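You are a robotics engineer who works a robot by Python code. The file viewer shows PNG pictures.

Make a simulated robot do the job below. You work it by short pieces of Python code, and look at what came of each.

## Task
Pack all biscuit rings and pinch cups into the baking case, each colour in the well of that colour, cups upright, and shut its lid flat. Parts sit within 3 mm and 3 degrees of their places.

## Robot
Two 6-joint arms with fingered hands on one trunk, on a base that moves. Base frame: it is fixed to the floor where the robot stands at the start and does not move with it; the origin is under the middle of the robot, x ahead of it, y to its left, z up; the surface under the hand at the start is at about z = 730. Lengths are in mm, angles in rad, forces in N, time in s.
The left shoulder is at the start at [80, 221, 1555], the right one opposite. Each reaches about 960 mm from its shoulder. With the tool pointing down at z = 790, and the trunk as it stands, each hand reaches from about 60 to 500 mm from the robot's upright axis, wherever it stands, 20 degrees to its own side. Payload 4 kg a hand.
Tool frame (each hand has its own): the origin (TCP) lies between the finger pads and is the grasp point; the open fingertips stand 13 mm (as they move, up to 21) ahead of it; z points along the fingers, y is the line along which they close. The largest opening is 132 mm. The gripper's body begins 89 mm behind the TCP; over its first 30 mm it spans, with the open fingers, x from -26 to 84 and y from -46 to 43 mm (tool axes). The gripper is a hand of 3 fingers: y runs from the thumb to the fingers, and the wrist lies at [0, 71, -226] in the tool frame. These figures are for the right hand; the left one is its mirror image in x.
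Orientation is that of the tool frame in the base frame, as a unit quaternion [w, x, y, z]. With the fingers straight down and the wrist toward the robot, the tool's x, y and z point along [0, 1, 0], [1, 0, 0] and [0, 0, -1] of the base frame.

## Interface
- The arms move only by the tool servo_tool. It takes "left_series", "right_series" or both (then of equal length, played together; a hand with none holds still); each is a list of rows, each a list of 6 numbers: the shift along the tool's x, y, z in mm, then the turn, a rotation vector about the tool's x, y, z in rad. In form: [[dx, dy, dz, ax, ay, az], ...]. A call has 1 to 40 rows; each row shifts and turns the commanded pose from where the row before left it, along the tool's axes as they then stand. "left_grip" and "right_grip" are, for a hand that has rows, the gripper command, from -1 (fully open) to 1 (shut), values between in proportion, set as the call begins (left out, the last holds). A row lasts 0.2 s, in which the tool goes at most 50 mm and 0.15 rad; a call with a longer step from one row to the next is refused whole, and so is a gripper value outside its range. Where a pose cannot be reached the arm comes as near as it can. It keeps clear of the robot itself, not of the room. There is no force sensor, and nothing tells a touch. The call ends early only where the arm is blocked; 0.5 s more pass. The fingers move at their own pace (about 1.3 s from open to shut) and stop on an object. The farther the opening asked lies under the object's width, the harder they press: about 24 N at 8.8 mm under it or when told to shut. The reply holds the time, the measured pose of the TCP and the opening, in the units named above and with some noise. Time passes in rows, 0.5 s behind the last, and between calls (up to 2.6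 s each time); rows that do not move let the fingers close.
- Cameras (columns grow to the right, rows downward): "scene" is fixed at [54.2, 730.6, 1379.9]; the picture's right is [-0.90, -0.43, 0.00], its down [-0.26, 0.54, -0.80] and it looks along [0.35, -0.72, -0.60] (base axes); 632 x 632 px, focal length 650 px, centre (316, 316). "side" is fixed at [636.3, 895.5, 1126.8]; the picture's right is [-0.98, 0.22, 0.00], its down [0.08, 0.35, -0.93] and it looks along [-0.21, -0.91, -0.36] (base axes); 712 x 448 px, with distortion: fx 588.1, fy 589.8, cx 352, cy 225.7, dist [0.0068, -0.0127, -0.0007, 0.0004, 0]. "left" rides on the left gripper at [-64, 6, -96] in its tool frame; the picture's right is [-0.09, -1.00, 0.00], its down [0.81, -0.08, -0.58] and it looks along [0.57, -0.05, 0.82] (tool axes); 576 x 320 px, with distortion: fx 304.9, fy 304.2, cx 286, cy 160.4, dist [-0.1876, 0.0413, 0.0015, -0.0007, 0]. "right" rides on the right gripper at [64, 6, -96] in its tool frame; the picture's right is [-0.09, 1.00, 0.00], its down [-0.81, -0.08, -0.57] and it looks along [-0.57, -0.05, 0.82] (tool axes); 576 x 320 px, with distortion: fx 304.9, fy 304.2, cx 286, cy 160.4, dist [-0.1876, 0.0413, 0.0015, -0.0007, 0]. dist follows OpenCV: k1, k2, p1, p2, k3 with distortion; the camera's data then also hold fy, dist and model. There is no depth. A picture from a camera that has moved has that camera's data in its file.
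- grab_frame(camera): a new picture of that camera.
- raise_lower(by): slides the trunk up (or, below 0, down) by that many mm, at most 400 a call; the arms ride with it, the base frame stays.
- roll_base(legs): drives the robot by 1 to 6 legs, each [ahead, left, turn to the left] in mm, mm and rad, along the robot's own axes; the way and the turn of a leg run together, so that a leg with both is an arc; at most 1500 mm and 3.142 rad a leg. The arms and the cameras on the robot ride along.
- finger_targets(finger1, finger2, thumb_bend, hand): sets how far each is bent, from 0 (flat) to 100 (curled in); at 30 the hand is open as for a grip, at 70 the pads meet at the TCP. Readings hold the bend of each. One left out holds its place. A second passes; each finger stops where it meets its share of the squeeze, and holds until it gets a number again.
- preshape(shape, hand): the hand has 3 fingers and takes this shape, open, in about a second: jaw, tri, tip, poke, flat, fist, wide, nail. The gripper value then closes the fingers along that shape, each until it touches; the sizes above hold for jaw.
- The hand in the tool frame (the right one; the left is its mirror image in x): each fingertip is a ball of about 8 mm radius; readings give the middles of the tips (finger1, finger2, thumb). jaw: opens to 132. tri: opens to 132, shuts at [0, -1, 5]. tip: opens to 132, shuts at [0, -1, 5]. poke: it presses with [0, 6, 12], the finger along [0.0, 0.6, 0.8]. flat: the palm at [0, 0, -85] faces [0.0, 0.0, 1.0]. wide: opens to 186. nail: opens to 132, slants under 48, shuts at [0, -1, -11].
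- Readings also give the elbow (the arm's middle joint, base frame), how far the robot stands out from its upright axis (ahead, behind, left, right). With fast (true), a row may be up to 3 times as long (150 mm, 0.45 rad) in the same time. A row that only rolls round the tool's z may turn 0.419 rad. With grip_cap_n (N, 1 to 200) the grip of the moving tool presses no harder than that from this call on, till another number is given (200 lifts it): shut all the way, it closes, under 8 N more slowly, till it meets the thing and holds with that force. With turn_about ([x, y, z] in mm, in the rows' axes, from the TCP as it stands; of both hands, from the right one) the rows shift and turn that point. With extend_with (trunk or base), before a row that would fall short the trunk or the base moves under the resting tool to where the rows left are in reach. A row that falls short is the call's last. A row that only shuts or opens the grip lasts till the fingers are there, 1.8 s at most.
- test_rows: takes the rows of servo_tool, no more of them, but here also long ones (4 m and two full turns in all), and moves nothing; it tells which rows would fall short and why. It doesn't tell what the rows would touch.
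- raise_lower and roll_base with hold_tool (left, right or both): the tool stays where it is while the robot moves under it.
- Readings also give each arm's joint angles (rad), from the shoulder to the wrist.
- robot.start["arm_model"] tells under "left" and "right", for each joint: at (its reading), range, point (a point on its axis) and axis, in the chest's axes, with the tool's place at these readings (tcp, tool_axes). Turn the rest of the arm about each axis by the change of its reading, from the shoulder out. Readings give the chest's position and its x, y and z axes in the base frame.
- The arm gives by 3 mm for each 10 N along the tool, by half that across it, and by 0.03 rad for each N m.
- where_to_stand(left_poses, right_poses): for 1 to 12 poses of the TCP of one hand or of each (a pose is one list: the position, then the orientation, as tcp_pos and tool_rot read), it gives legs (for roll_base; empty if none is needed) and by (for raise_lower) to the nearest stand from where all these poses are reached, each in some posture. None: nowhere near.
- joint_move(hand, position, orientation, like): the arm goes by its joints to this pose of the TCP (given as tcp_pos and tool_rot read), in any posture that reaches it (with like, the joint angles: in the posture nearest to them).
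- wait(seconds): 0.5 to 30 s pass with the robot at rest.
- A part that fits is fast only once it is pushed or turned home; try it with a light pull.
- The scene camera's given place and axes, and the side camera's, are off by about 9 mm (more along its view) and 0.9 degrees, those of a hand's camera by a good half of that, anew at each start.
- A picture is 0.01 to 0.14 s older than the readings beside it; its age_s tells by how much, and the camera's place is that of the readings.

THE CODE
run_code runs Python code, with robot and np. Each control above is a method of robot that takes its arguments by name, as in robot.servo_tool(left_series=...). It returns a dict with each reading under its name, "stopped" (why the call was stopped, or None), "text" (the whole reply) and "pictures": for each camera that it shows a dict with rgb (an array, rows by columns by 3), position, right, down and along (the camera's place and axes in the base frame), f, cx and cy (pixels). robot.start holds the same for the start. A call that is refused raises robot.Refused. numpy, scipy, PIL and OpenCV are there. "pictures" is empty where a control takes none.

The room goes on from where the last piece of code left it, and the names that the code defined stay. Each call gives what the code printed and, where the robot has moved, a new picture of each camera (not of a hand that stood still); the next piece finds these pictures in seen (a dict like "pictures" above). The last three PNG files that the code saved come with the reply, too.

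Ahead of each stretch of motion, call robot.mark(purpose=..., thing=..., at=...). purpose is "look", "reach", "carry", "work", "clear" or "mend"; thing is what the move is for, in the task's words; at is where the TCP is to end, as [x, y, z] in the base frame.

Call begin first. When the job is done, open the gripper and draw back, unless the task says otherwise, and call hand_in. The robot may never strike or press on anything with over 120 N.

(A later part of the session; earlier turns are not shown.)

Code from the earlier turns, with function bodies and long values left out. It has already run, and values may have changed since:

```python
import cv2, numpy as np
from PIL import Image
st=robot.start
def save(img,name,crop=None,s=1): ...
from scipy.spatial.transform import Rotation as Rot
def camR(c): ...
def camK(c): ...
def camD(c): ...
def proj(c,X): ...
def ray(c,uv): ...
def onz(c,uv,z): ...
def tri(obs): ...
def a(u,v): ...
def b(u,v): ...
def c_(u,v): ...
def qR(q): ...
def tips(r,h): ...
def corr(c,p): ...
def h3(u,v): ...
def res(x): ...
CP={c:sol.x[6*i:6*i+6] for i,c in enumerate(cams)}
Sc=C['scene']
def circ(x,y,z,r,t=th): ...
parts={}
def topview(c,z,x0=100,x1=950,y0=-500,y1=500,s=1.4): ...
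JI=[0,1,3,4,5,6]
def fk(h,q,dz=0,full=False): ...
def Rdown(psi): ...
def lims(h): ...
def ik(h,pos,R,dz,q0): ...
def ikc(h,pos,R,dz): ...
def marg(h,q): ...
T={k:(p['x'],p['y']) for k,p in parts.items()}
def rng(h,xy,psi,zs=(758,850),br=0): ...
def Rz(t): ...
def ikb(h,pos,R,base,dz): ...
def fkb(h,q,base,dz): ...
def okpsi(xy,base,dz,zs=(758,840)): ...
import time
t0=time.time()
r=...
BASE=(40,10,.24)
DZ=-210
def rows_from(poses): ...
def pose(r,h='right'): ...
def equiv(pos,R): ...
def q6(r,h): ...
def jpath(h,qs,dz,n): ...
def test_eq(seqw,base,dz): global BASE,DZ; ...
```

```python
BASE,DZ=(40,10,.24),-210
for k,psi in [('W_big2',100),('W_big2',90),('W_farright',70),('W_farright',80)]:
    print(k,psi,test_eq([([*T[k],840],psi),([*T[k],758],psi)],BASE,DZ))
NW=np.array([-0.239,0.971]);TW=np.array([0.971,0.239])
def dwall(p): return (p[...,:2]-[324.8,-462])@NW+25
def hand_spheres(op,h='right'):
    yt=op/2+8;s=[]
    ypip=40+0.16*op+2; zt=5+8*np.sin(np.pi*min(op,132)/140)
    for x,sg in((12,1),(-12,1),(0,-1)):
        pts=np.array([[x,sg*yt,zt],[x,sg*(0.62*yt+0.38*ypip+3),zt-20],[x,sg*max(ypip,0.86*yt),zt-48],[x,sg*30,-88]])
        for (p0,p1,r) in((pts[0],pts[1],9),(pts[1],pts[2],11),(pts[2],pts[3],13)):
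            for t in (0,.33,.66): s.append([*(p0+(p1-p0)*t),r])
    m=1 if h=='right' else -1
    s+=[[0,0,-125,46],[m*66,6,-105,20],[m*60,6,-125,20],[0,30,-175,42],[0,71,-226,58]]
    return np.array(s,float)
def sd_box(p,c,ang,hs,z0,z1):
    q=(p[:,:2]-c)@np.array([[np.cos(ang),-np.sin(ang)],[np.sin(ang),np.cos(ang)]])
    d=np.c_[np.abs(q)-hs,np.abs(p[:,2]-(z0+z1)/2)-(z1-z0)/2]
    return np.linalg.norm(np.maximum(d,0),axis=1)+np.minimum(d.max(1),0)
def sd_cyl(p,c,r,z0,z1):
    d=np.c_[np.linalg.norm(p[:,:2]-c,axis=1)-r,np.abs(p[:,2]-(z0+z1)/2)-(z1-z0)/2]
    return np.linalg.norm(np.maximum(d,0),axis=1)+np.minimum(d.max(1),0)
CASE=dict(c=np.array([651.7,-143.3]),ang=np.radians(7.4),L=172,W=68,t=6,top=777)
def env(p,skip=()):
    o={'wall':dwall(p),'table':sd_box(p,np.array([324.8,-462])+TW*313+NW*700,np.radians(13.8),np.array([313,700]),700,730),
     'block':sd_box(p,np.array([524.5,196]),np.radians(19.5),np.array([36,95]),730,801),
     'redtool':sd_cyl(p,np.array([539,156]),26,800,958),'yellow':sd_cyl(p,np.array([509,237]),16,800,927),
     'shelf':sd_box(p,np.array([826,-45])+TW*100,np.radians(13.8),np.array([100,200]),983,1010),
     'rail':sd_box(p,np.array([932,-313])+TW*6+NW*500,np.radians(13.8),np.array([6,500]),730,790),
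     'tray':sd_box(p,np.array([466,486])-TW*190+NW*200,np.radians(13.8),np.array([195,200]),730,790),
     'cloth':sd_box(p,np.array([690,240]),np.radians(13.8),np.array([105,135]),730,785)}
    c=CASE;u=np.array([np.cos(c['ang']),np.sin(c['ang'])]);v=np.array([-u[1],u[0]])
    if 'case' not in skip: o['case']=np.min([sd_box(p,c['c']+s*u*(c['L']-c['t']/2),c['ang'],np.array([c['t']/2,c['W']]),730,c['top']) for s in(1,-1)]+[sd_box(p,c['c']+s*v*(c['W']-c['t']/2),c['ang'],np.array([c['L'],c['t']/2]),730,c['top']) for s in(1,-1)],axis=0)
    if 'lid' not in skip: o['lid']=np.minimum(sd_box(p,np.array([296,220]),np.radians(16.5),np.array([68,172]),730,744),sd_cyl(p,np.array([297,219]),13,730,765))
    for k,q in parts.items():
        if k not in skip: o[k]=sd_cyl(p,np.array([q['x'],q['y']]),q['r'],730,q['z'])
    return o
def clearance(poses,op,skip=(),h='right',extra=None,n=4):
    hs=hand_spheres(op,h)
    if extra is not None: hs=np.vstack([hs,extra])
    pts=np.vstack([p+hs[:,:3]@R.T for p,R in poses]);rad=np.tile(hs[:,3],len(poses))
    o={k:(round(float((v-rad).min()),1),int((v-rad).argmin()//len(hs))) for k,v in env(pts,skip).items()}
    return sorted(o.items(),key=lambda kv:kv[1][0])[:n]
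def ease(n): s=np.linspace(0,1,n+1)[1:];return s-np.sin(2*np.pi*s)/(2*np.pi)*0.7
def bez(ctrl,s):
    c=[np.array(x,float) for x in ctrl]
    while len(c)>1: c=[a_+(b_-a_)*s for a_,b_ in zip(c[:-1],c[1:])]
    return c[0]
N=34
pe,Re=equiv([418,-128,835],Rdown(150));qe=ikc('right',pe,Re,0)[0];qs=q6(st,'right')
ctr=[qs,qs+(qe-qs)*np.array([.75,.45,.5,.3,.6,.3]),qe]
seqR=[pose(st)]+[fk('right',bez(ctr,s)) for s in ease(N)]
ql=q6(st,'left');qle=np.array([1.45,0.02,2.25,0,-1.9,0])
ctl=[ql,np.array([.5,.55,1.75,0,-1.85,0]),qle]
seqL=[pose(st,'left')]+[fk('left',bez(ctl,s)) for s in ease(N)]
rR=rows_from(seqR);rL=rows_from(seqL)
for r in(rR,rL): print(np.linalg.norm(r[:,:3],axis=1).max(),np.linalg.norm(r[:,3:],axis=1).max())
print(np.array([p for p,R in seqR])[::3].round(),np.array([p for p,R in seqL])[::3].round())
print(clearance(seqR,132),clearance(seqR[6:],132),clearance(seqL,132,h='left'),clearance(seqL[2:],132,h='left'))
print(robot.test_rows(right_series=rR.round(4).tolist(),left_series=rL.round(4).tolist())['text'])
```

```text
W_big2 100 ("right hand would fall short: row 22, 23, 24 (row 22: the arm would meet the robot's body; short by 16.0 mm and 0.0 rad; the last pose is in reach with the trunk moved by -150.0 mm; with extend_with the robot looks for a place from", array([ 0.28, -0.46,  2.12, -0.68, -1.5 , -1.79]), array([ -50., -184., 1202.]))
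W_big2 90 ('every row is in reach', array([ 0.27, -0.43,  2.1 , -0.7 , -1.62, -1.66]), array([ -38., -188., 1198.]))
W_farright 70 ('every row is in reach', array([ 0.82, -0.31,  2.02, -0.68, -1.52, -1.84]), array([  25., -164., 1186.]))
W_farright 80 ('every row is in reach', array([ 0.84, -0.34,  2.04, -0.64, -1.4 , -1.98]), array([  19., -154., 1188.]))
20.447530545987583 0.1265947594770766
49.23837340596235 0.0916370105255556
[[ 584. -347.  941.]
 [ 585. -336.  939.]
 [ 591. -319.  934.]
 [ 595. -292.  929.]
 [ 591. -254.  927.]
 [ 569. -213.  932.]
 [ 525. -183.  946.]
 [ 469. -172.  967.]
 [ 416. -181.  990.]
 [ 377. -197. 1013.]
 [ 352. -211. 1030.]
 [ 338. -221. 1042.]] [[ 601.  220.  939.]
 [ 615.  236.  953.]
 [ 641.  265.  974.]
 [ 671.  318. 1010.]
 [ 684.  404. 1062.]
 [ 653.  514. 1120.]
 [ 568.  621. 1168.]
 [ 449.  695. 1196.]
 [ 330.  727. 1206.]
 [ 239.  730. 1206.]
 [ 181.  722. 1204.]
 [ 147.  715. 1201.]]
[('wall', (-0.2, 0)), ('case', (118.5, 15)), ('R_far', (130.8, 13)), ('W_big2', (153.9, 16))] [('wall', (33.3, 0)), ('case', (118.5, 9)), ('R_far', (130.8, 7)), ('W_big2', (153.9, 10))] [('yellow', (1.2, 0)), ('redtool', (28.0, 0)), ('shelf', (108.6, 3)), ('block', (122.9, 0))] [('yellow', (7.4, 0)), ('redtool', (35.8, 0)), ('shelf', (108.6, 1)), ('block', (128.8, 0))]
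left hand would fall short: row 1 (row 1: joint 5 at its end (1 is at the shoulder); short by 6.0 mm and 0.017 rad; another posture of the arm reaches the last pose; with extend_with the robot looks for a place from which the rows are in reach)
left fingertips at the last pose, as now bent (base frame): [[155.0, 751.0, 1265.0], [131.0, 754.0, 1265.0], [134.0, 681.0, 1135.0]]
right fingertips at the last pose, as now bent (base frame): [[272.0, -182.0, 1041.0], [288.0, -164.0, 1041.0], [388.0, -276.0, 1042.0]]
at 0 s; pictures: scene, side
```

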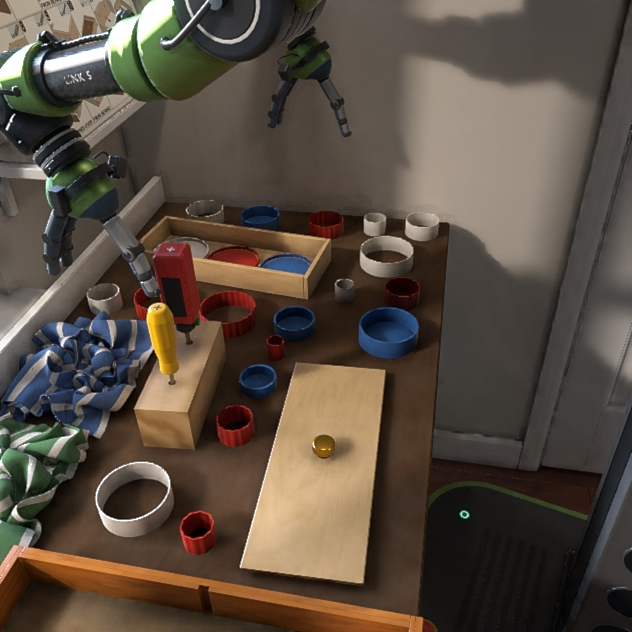

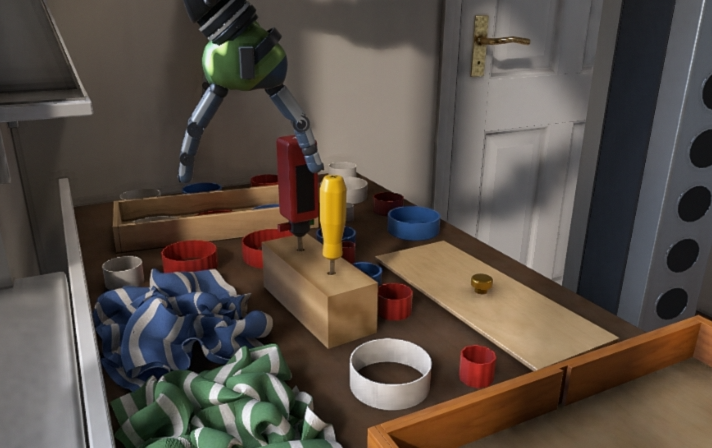

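```python
qle=np.array([1.35,0.0,2.1,0,-1.85,0]);ctl=[ql,np.array([.45,.5,1.65,0,-1.75,0]),qle]
N=32
def off(q,i): q=q.copy();q[4]+=0.06*(1-i/(N-1));return q
seqL=[pose(st,'left')]+[fk('left',off(bez(ctl,s),i)) for i,s in enumerate(ease(N))]
seqR=[pose(st)]+[fk('right',off(bez(ctr,s),i)) for i,s in enumerate(ease(N))]
# land the last right pose exactly
seqR[-1]=(pe,Re)
rR=rows_from(seqR);rL=rows_from(seqL)
for r in(rR,rL): print(np.linalg.norm(r[:,:3],axis=1).max(),np.linalg.norm(r[:,3:],axis=1).max())
print(clearance(seqL[1:],132,h='left'),clearance(seqR[1:],132),seqL[-1][0].round())
t=robot.test_rows(right_series=rR.round(4).tolist(),left_series=rL.round(4).tolist())['text'];print(t)
VIEWS=[]
def keep(r,tag):
    c=r['pictures'].get('right') or robot.grab_frame(camera='right')['pictures']['right']
    VIEWS.append(dict(tag=tag,cam=c,r={k:v for k,v in r.items() if k!='pictures'},scene=r['pictures'].get('scene'),side=r['pictures'].get('side')));return VIEWS[-1]
keep(st,'start')
if 'every row is in reach' in t and max(np.linalg.norm(r[:,:3],axis=1).max() for r in(rR,rL))<50:
    robot.mark(purpose='reach',thing='smallest white biscuit ring',at=[418,-128,760])
    r=robot.servo_tool(right_series=rR.round(5).tolist(),left_series=rL.round(5).tolist(),right_grip=0.2)
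    print(r['text']);keep(r,'high')
```

```text
22.08793586668661 0.13403878357448526
48.12741940463099 0.08816211496979243
[('yellow', (10.9, 0)), ('redtool', (31.2, 0)), ('shelf', (100.7, 2)), ('block', (117.6, 0))] [('wall', (4.7, 0)), ('case', (118.3, 13)), ('R_far', (128.6, 11)), ('W_farsmall', (155.9, 7))] [ 187.  703. 1130.]
every row is in reach
left fingertips at the last pose, as now bent (base frame): [[208.0, 747.0, 1189.0], [185.0, 753.0, 1189.0], [177.0, 664.0, 1069.0]]
right fingertips at the last pose, as now bent (base frame): [[272.0, -181.0, 1041.0], [288.0, -164.0, 1041.0], [388.0, -275.0, 1042.0]]
clock: 7.5
left_tcp_pos: [186.6, 705.0, 1132.8]
left_tool_rot: [0.053, 0.098, 0.884, 0.453]
left_opening: 131.9
left_shape: jaw
left_bend: [30.0, 30.0, 30.0]
left_fingertips: [[-12.1, 74.1, 4.5], [12.3, 74.0, 4.6], [-0.3, -74.4, 4.0]]
left_joint angles: [1.361, 0.003, 0.0, 2.105, 0.009, -1.857, -0.01]
left_elbow: [87.4, 258.8, 1178.0]
right_tcp_pos: [332.9, -224.3, 1046.7]
right_tool_rot: [-0.002, -0.393, 0.92, -0.001]
right_opening: 51.3
right_shape: jaw
right_bend: [54.0, 54.0, 54.0]
right_fingertips: [[12.6, 34.0, 5.5], [-11.9, 33.6, 6.0], [0.2, -35.1, 4.2]]
right_joint angles: [-0.225, -0.454, 0.0, 2.34, -0.572, -1.471, -2.222]
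right_elbow: [-48.6, -248.8, 1203.8]
left joints allow a turn about the tool's z of: [2.967, -2.967]
right joints allow a turn about the tool's z of: [0.698, -0.524]
trunk travel left (down, up): [-808.0, 32.0]
robot x, y, heading: [-0.3, -1.2, 0.001]
stands out: [392.0, 290.0, 766.0, 310.0]
chest position: [1.5, 0.8, 1555.3]
chest axes: [[1.0, 0.0, -0.0005], [0.0, 1.0, -0.0007], [0.0005, 0.0007, 1.0]]
at 8 s; pictures: scene, right, left, side
```

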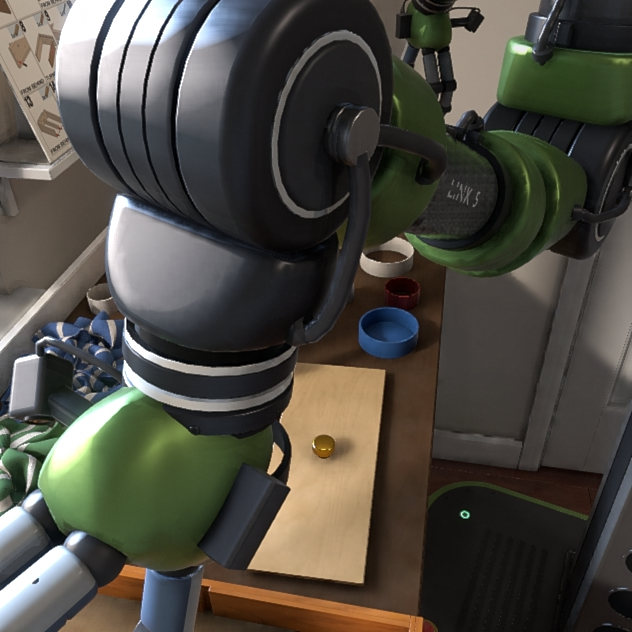

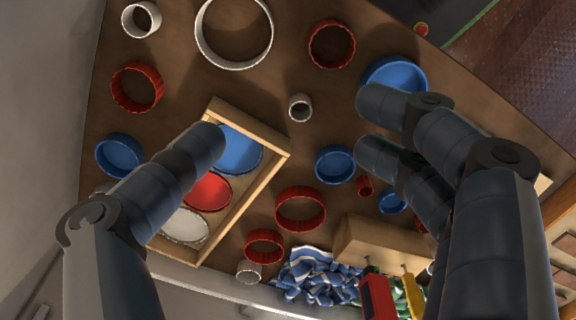

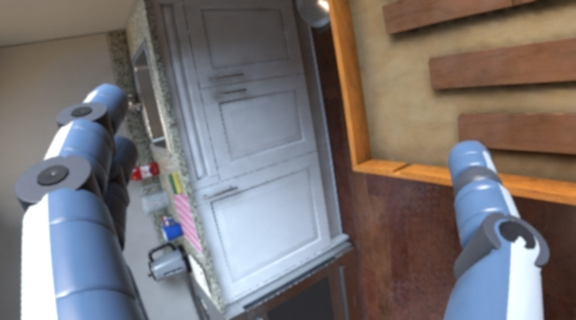

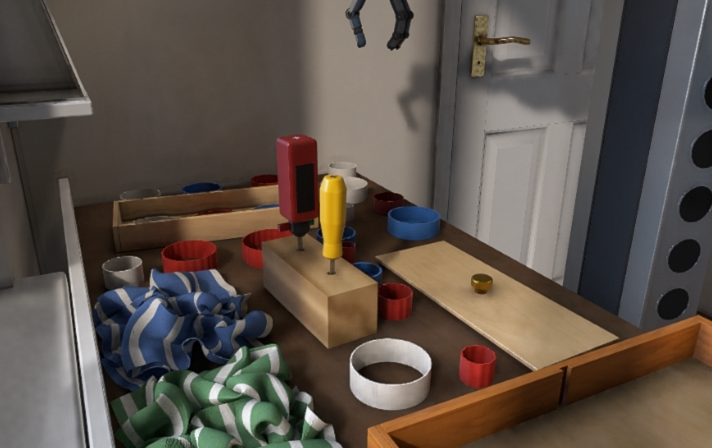

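```python
v=VIEWS[-1];c=corr(v['cam'],CP['right'])
def overlay(c,curves,s=3,crop=None,name='a.png',pts=None):
    im=cv2.resize(c['rgb'],None,fx=s,fy=s,interpolation=cv2.INTER_CUBIC)
    for X in curves:
        q=(X-c['position'])@camR(c).T;ok=(q[:,2]>10)&(np.hypot(q[:,0],q[:,1])/np.maximum(q[:,2],1)<1.5)
        for u in (proj(c,X[ok])+.5)*s-.5 if ok.any() else []:
            if 0<=u[0]<im.shape[1]-1 and 0<=u[1]<im.shape[0]-1: im[int(round(u[1])),int(round(u[0]))]=(0,255,0);im[int(round(u[1]))-1,int(round(u[0]))]=(0,255,0)
    if pts is not None:
        for u in (np.array(pts)+.5)*s-.5: cv2.circle(im,(int(round(u[0])),int(round(u[1]))),1,(255,255,0),-1)
    if crop: im=im[crop[1]*s:crop[3]*s,crop[0]*s:crop[2]*s]
    Image.fromarray(im).save(name)
overlay(c,[circ(p['x'],p['y'],p['z'],p['r']) for p in parts.values()],s=4,crop=(70,0,450,320))
save(v['side']['rgb'],'b.png',(320,0,440,70),10)
save(v['cam']['rgb'],'c.png',(130,80,310,280),7)
print(onz(r['pictures']['left'],[(335,130),(340,235)],0).round())
```

```text
Traceback (most recent call last):
  File "code14", line 14, in <module>
    save(v['side']['rgb'],'b.png',(320,0,440,70),10)
         ~~~~~~~~~^^^^^^^
TypeError: 'NoneType' object is not subscriptable
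at 8 s; pictures: a.png
```

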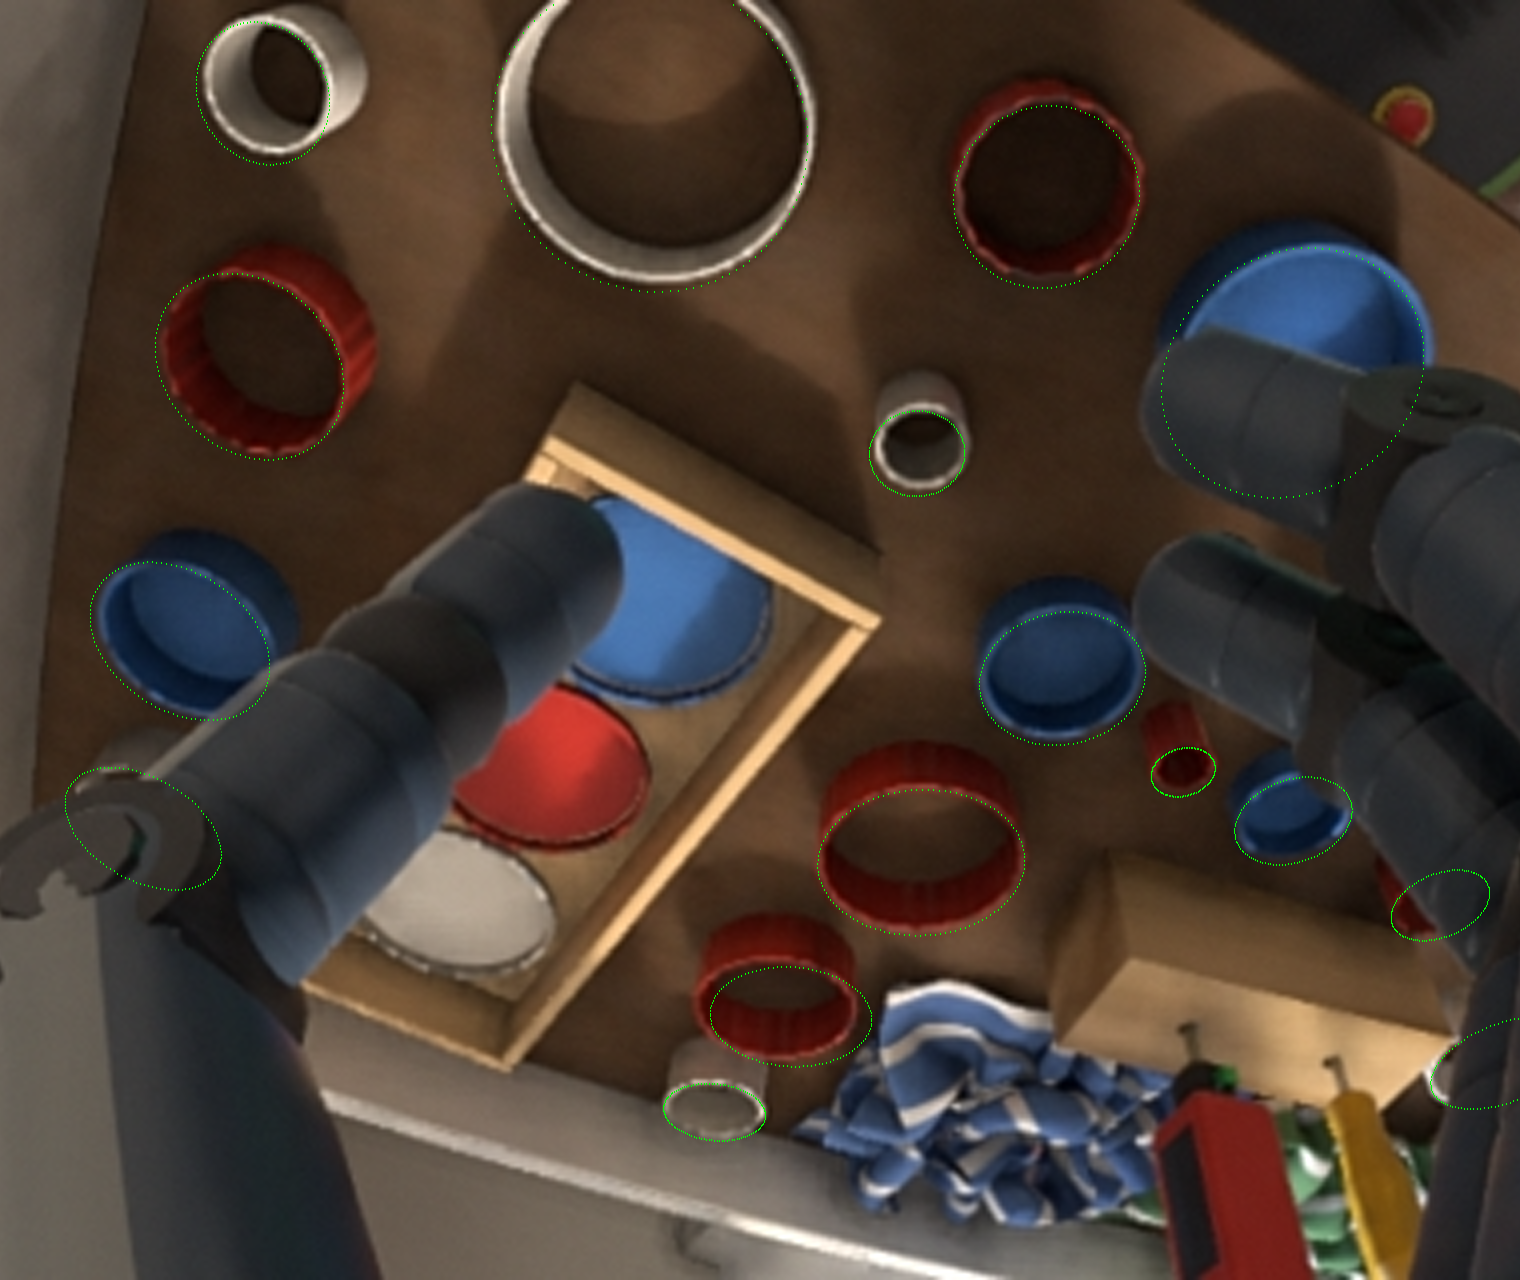

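```python
print(r['pictures'].keys(),seen.keys())
v['side']=seen['side'];v['scene']=seen['scene']
save(v['side']['rgb'],'b.png',(320,0,440,70),10)
save(v['cam']['rgb'],'c.png',(130,80,310,280),7)
print(onz(seen['left'],[(335,130),(340,235),(322,20)],0).round())
print(onz(c,[(70+1405/4,118/4)],300).round(),onz(Sc,[(428,627)],300).round(),tri([(c,(70+1405/4,118/4)),(Sc,(427,629))]))
```

```text
dict_keys([]) dict_keys(['scene', 'right', 'left', 'side'])
[[ -348.  1816.     0.]
 [-1058.  1732.     0.]
 [  263.  1928.     0.]]
[[154. 112. 300.]] [[146. 144. 300.]] (array([148.64803931, 128.53770586, 264.18187981]), [array([-0.2,  0.2]), array([0.4, 0. ])])
at 8 s; pictures: b.png, c.png
```

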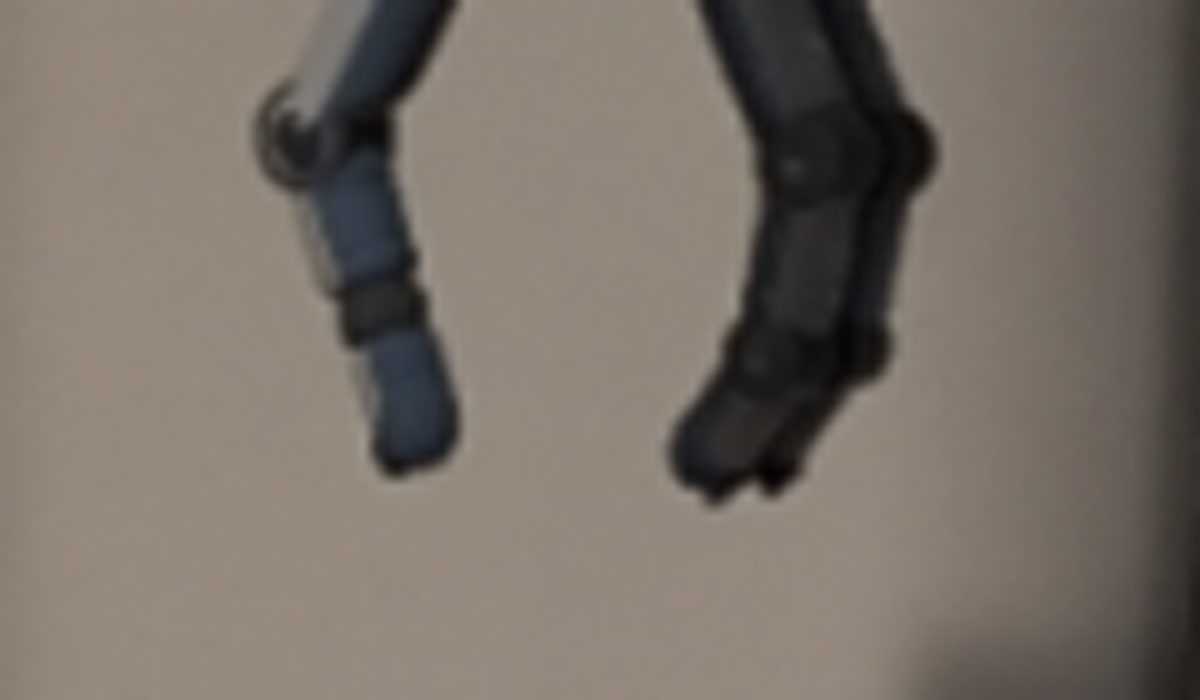

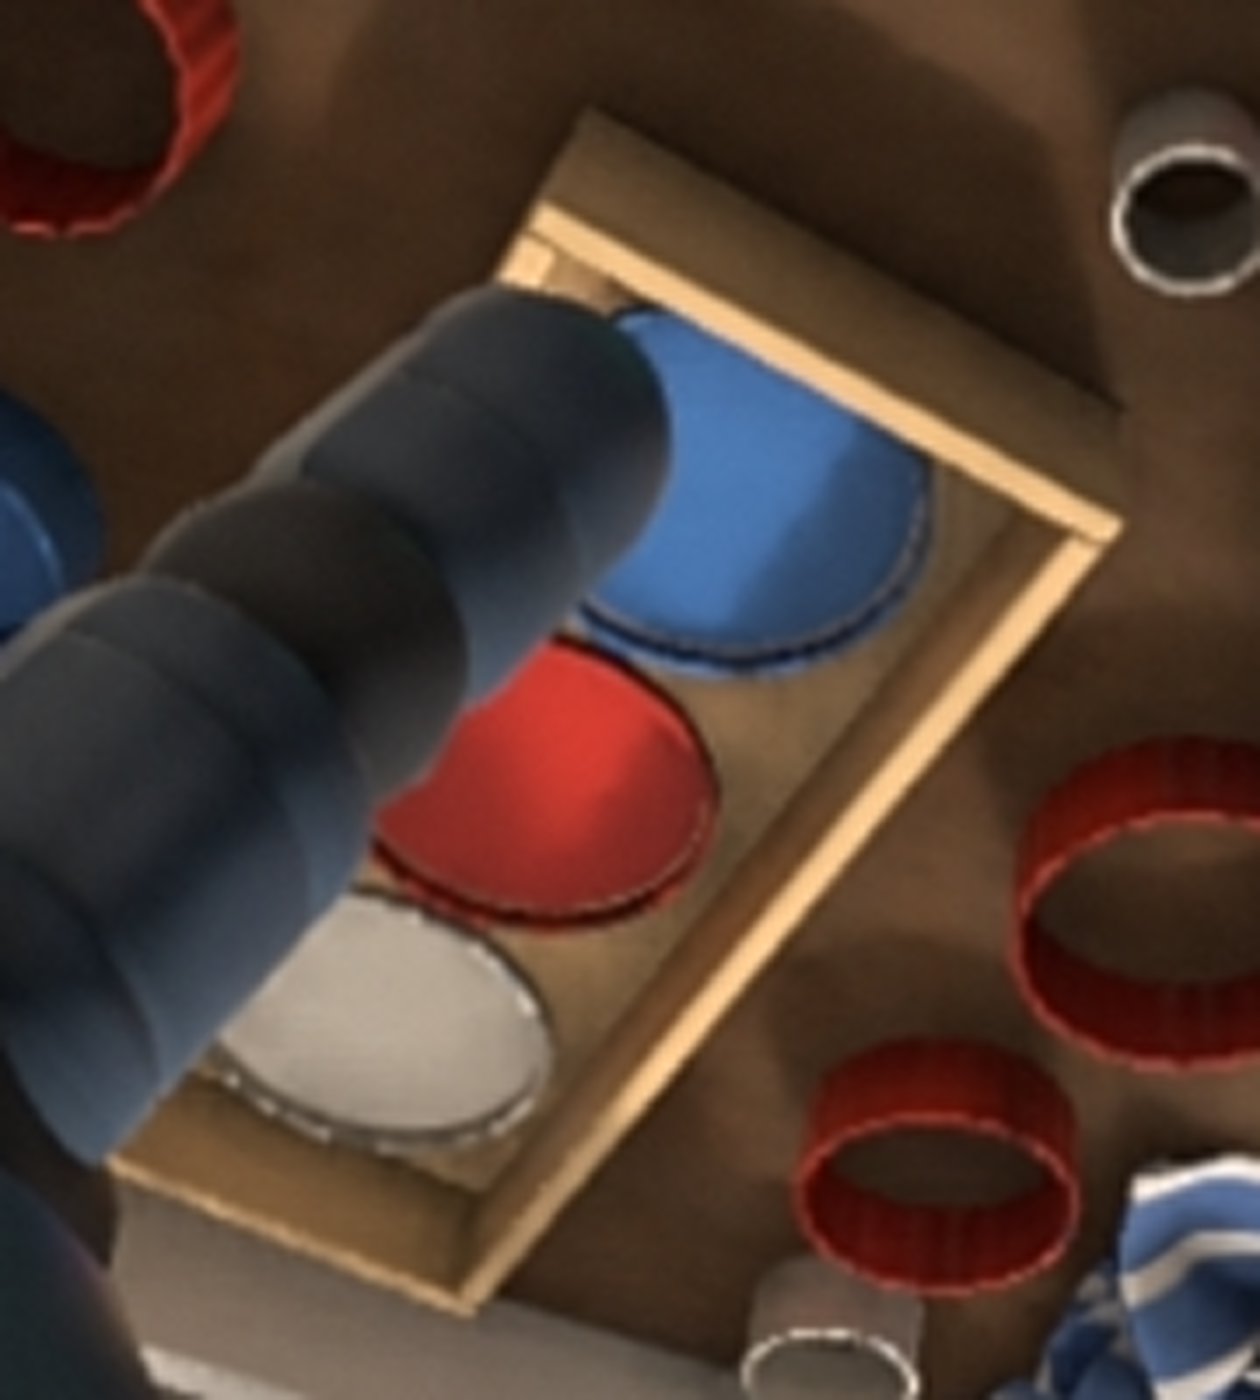

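```python
robot.mark(purpose='reach',thing='smallest white biscuit ring',at=[418,-128,760])
r=robot.raise_lower(by=-210);print(r['stopped'],r['right_tcp_pos'],r['left_tcp_pos']);keep(r,'low')
r=robot.roll_base(legs=[[41,6,0.24]]);print(r['text']);keep(r,'pre W_tiny')
```

```text
None [331.9, -223.6, 836.7] [187.4, 704.3, 924.1]
clock: 12.2
left_tcp_pos: [51.1, 739.2, 925.0]
left_tool_rot: [0.0, -0.008, 0.89, 0.457]
left_opening: 131.9
left_shape: jaw
left_bend: [30.0, 30.0, 30.0]
left_fingertips: [[-12.1, 74.1, 4.5], [12.3, 74.0, 4.6], [-0.3, -74.4, 4.0]]
left_joint angles: [1.361, 0.003, 0.0, 2.107, 0.009, -1.859, -0.012]
left_elbow: [63.3, 283.2, 967.8]
right_tcp_pos: [414.6, -129.0, 837.7]
right_tool_rot: [0.0, -0.502, 0.865, -0.002]
right_opening: 51.4
right_shape: jaw
right_bend: [54.0, 54.0, 54.0]
right_fingertips: [[12.6, 34.0, 5.5], [-11.9, 33.6, 6.0], [0.2, -35.1, 4.2]]
right_joint angles: [-0.225, -0.456, 0.0, 2.344, -0.572, -1.471, -2.222]
right_elbow: [54.1, -243.5, 990.8]
trunk travel left (down, up): [-598.0, 242.0]
robot x, y, heading: [39.3, 11.7, 0.243]
stands out: [390.0, 290.0, 765.0, 310.0]
chest position: [39.1, 10.3, 1345.9]
chest axes: [[0.9708, 0.2397, 0.0007], [-0.2397, 0.9708, -0.0001], [-0.0007, -0.0001, 1.0]]
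at 12 s; pictures: scene, right, left, side
```

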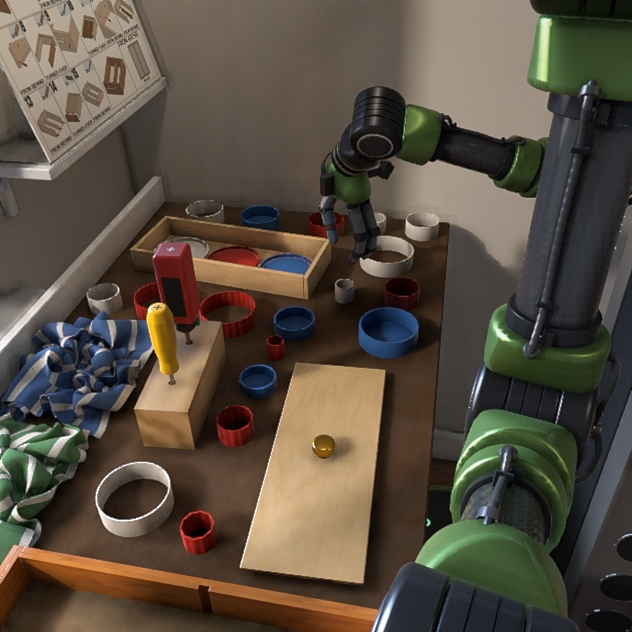

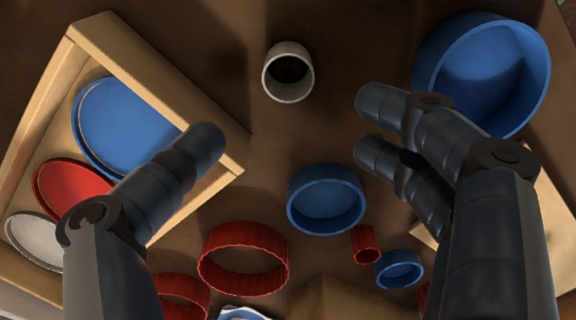

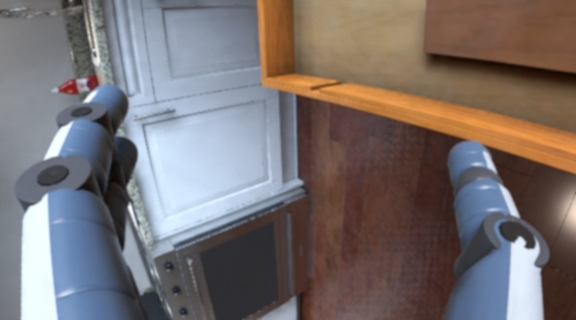

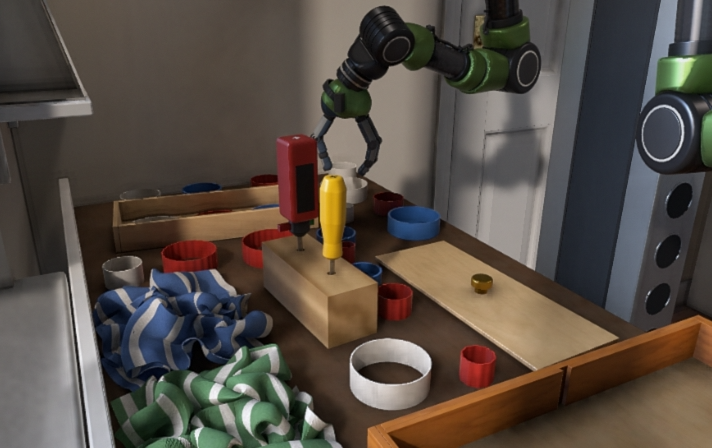

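```python
VIEWS[-1]['scene']=seen['scene'];VIEWS[-1]['side']=seen['side']
def tool_cam(v,cp=None):
    c=corr(v['cam'],CP['right'] if cp is None else cp);p,R=pose(v['r']);c2=dict(c)
    c2['position']=R.T@(c['position']-p)
    for k in('right','down','along'): c2[k]=R.T@c[k]
    return c2
for v in VIEWS:
    c=tool_cam(v,np.zeros(6));print(v['tag'],c['position'].round(2),c['along'].round(4),c['right'].round(4))
def onx(c,uv,x): d=ray(c,uv)[0];return (c['position']+d*(x-c['position'][0])/d[0]).round(1)
ct=tool_cam(VIEWS[-1])
print('51',onx(ct,(429,101),21),onx(ct,(503,155),23),onx(ct,(88,215),11))
print('132',onx(ct,(499,102),21),onx(ct,(529,158),23),onx(ct,(77,219),11))
save(VIEWS[-1]['cam']['rgb'],'a.png',None,3);save(VIEWS[-2]['cam']['rgb'],'b.png',None,3)
save(seen['side']['rgb'],'c.png',(290,60,410,200),8)
```

```text
start [ 62.7    5.93 -95.42] [-0.5734 -0.0513  0.8176] [-0.0912  0.9958 -0.0015]
high [ 65.25   7.7  -95.01] [-0.574  -0.0534  0.8172] [-0.091   0.9958  0.0011]
low [ 63.91   5.97 -94.14] [-0.5735 -0.0537  0.8174] [-0.0911  0.9958  0.0014]
pre W_tiny [ 63.86   7.29 -93.9 ] [-0.5728 -0.0543  0.8178] [-9.310e-02  9.957e-01  9.000e-04]
51 [ 21.   46.7 -13.4] [ 23.   51.3 -47.3] [ 11.  -54.7 -45. ]
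132 [ 21.   70.3 -16.3] [ 23.   57.2 -49.2] [ 11.  -57.6 -46.5]
at 12 s; pictures: a.png, b.png, c.png
```

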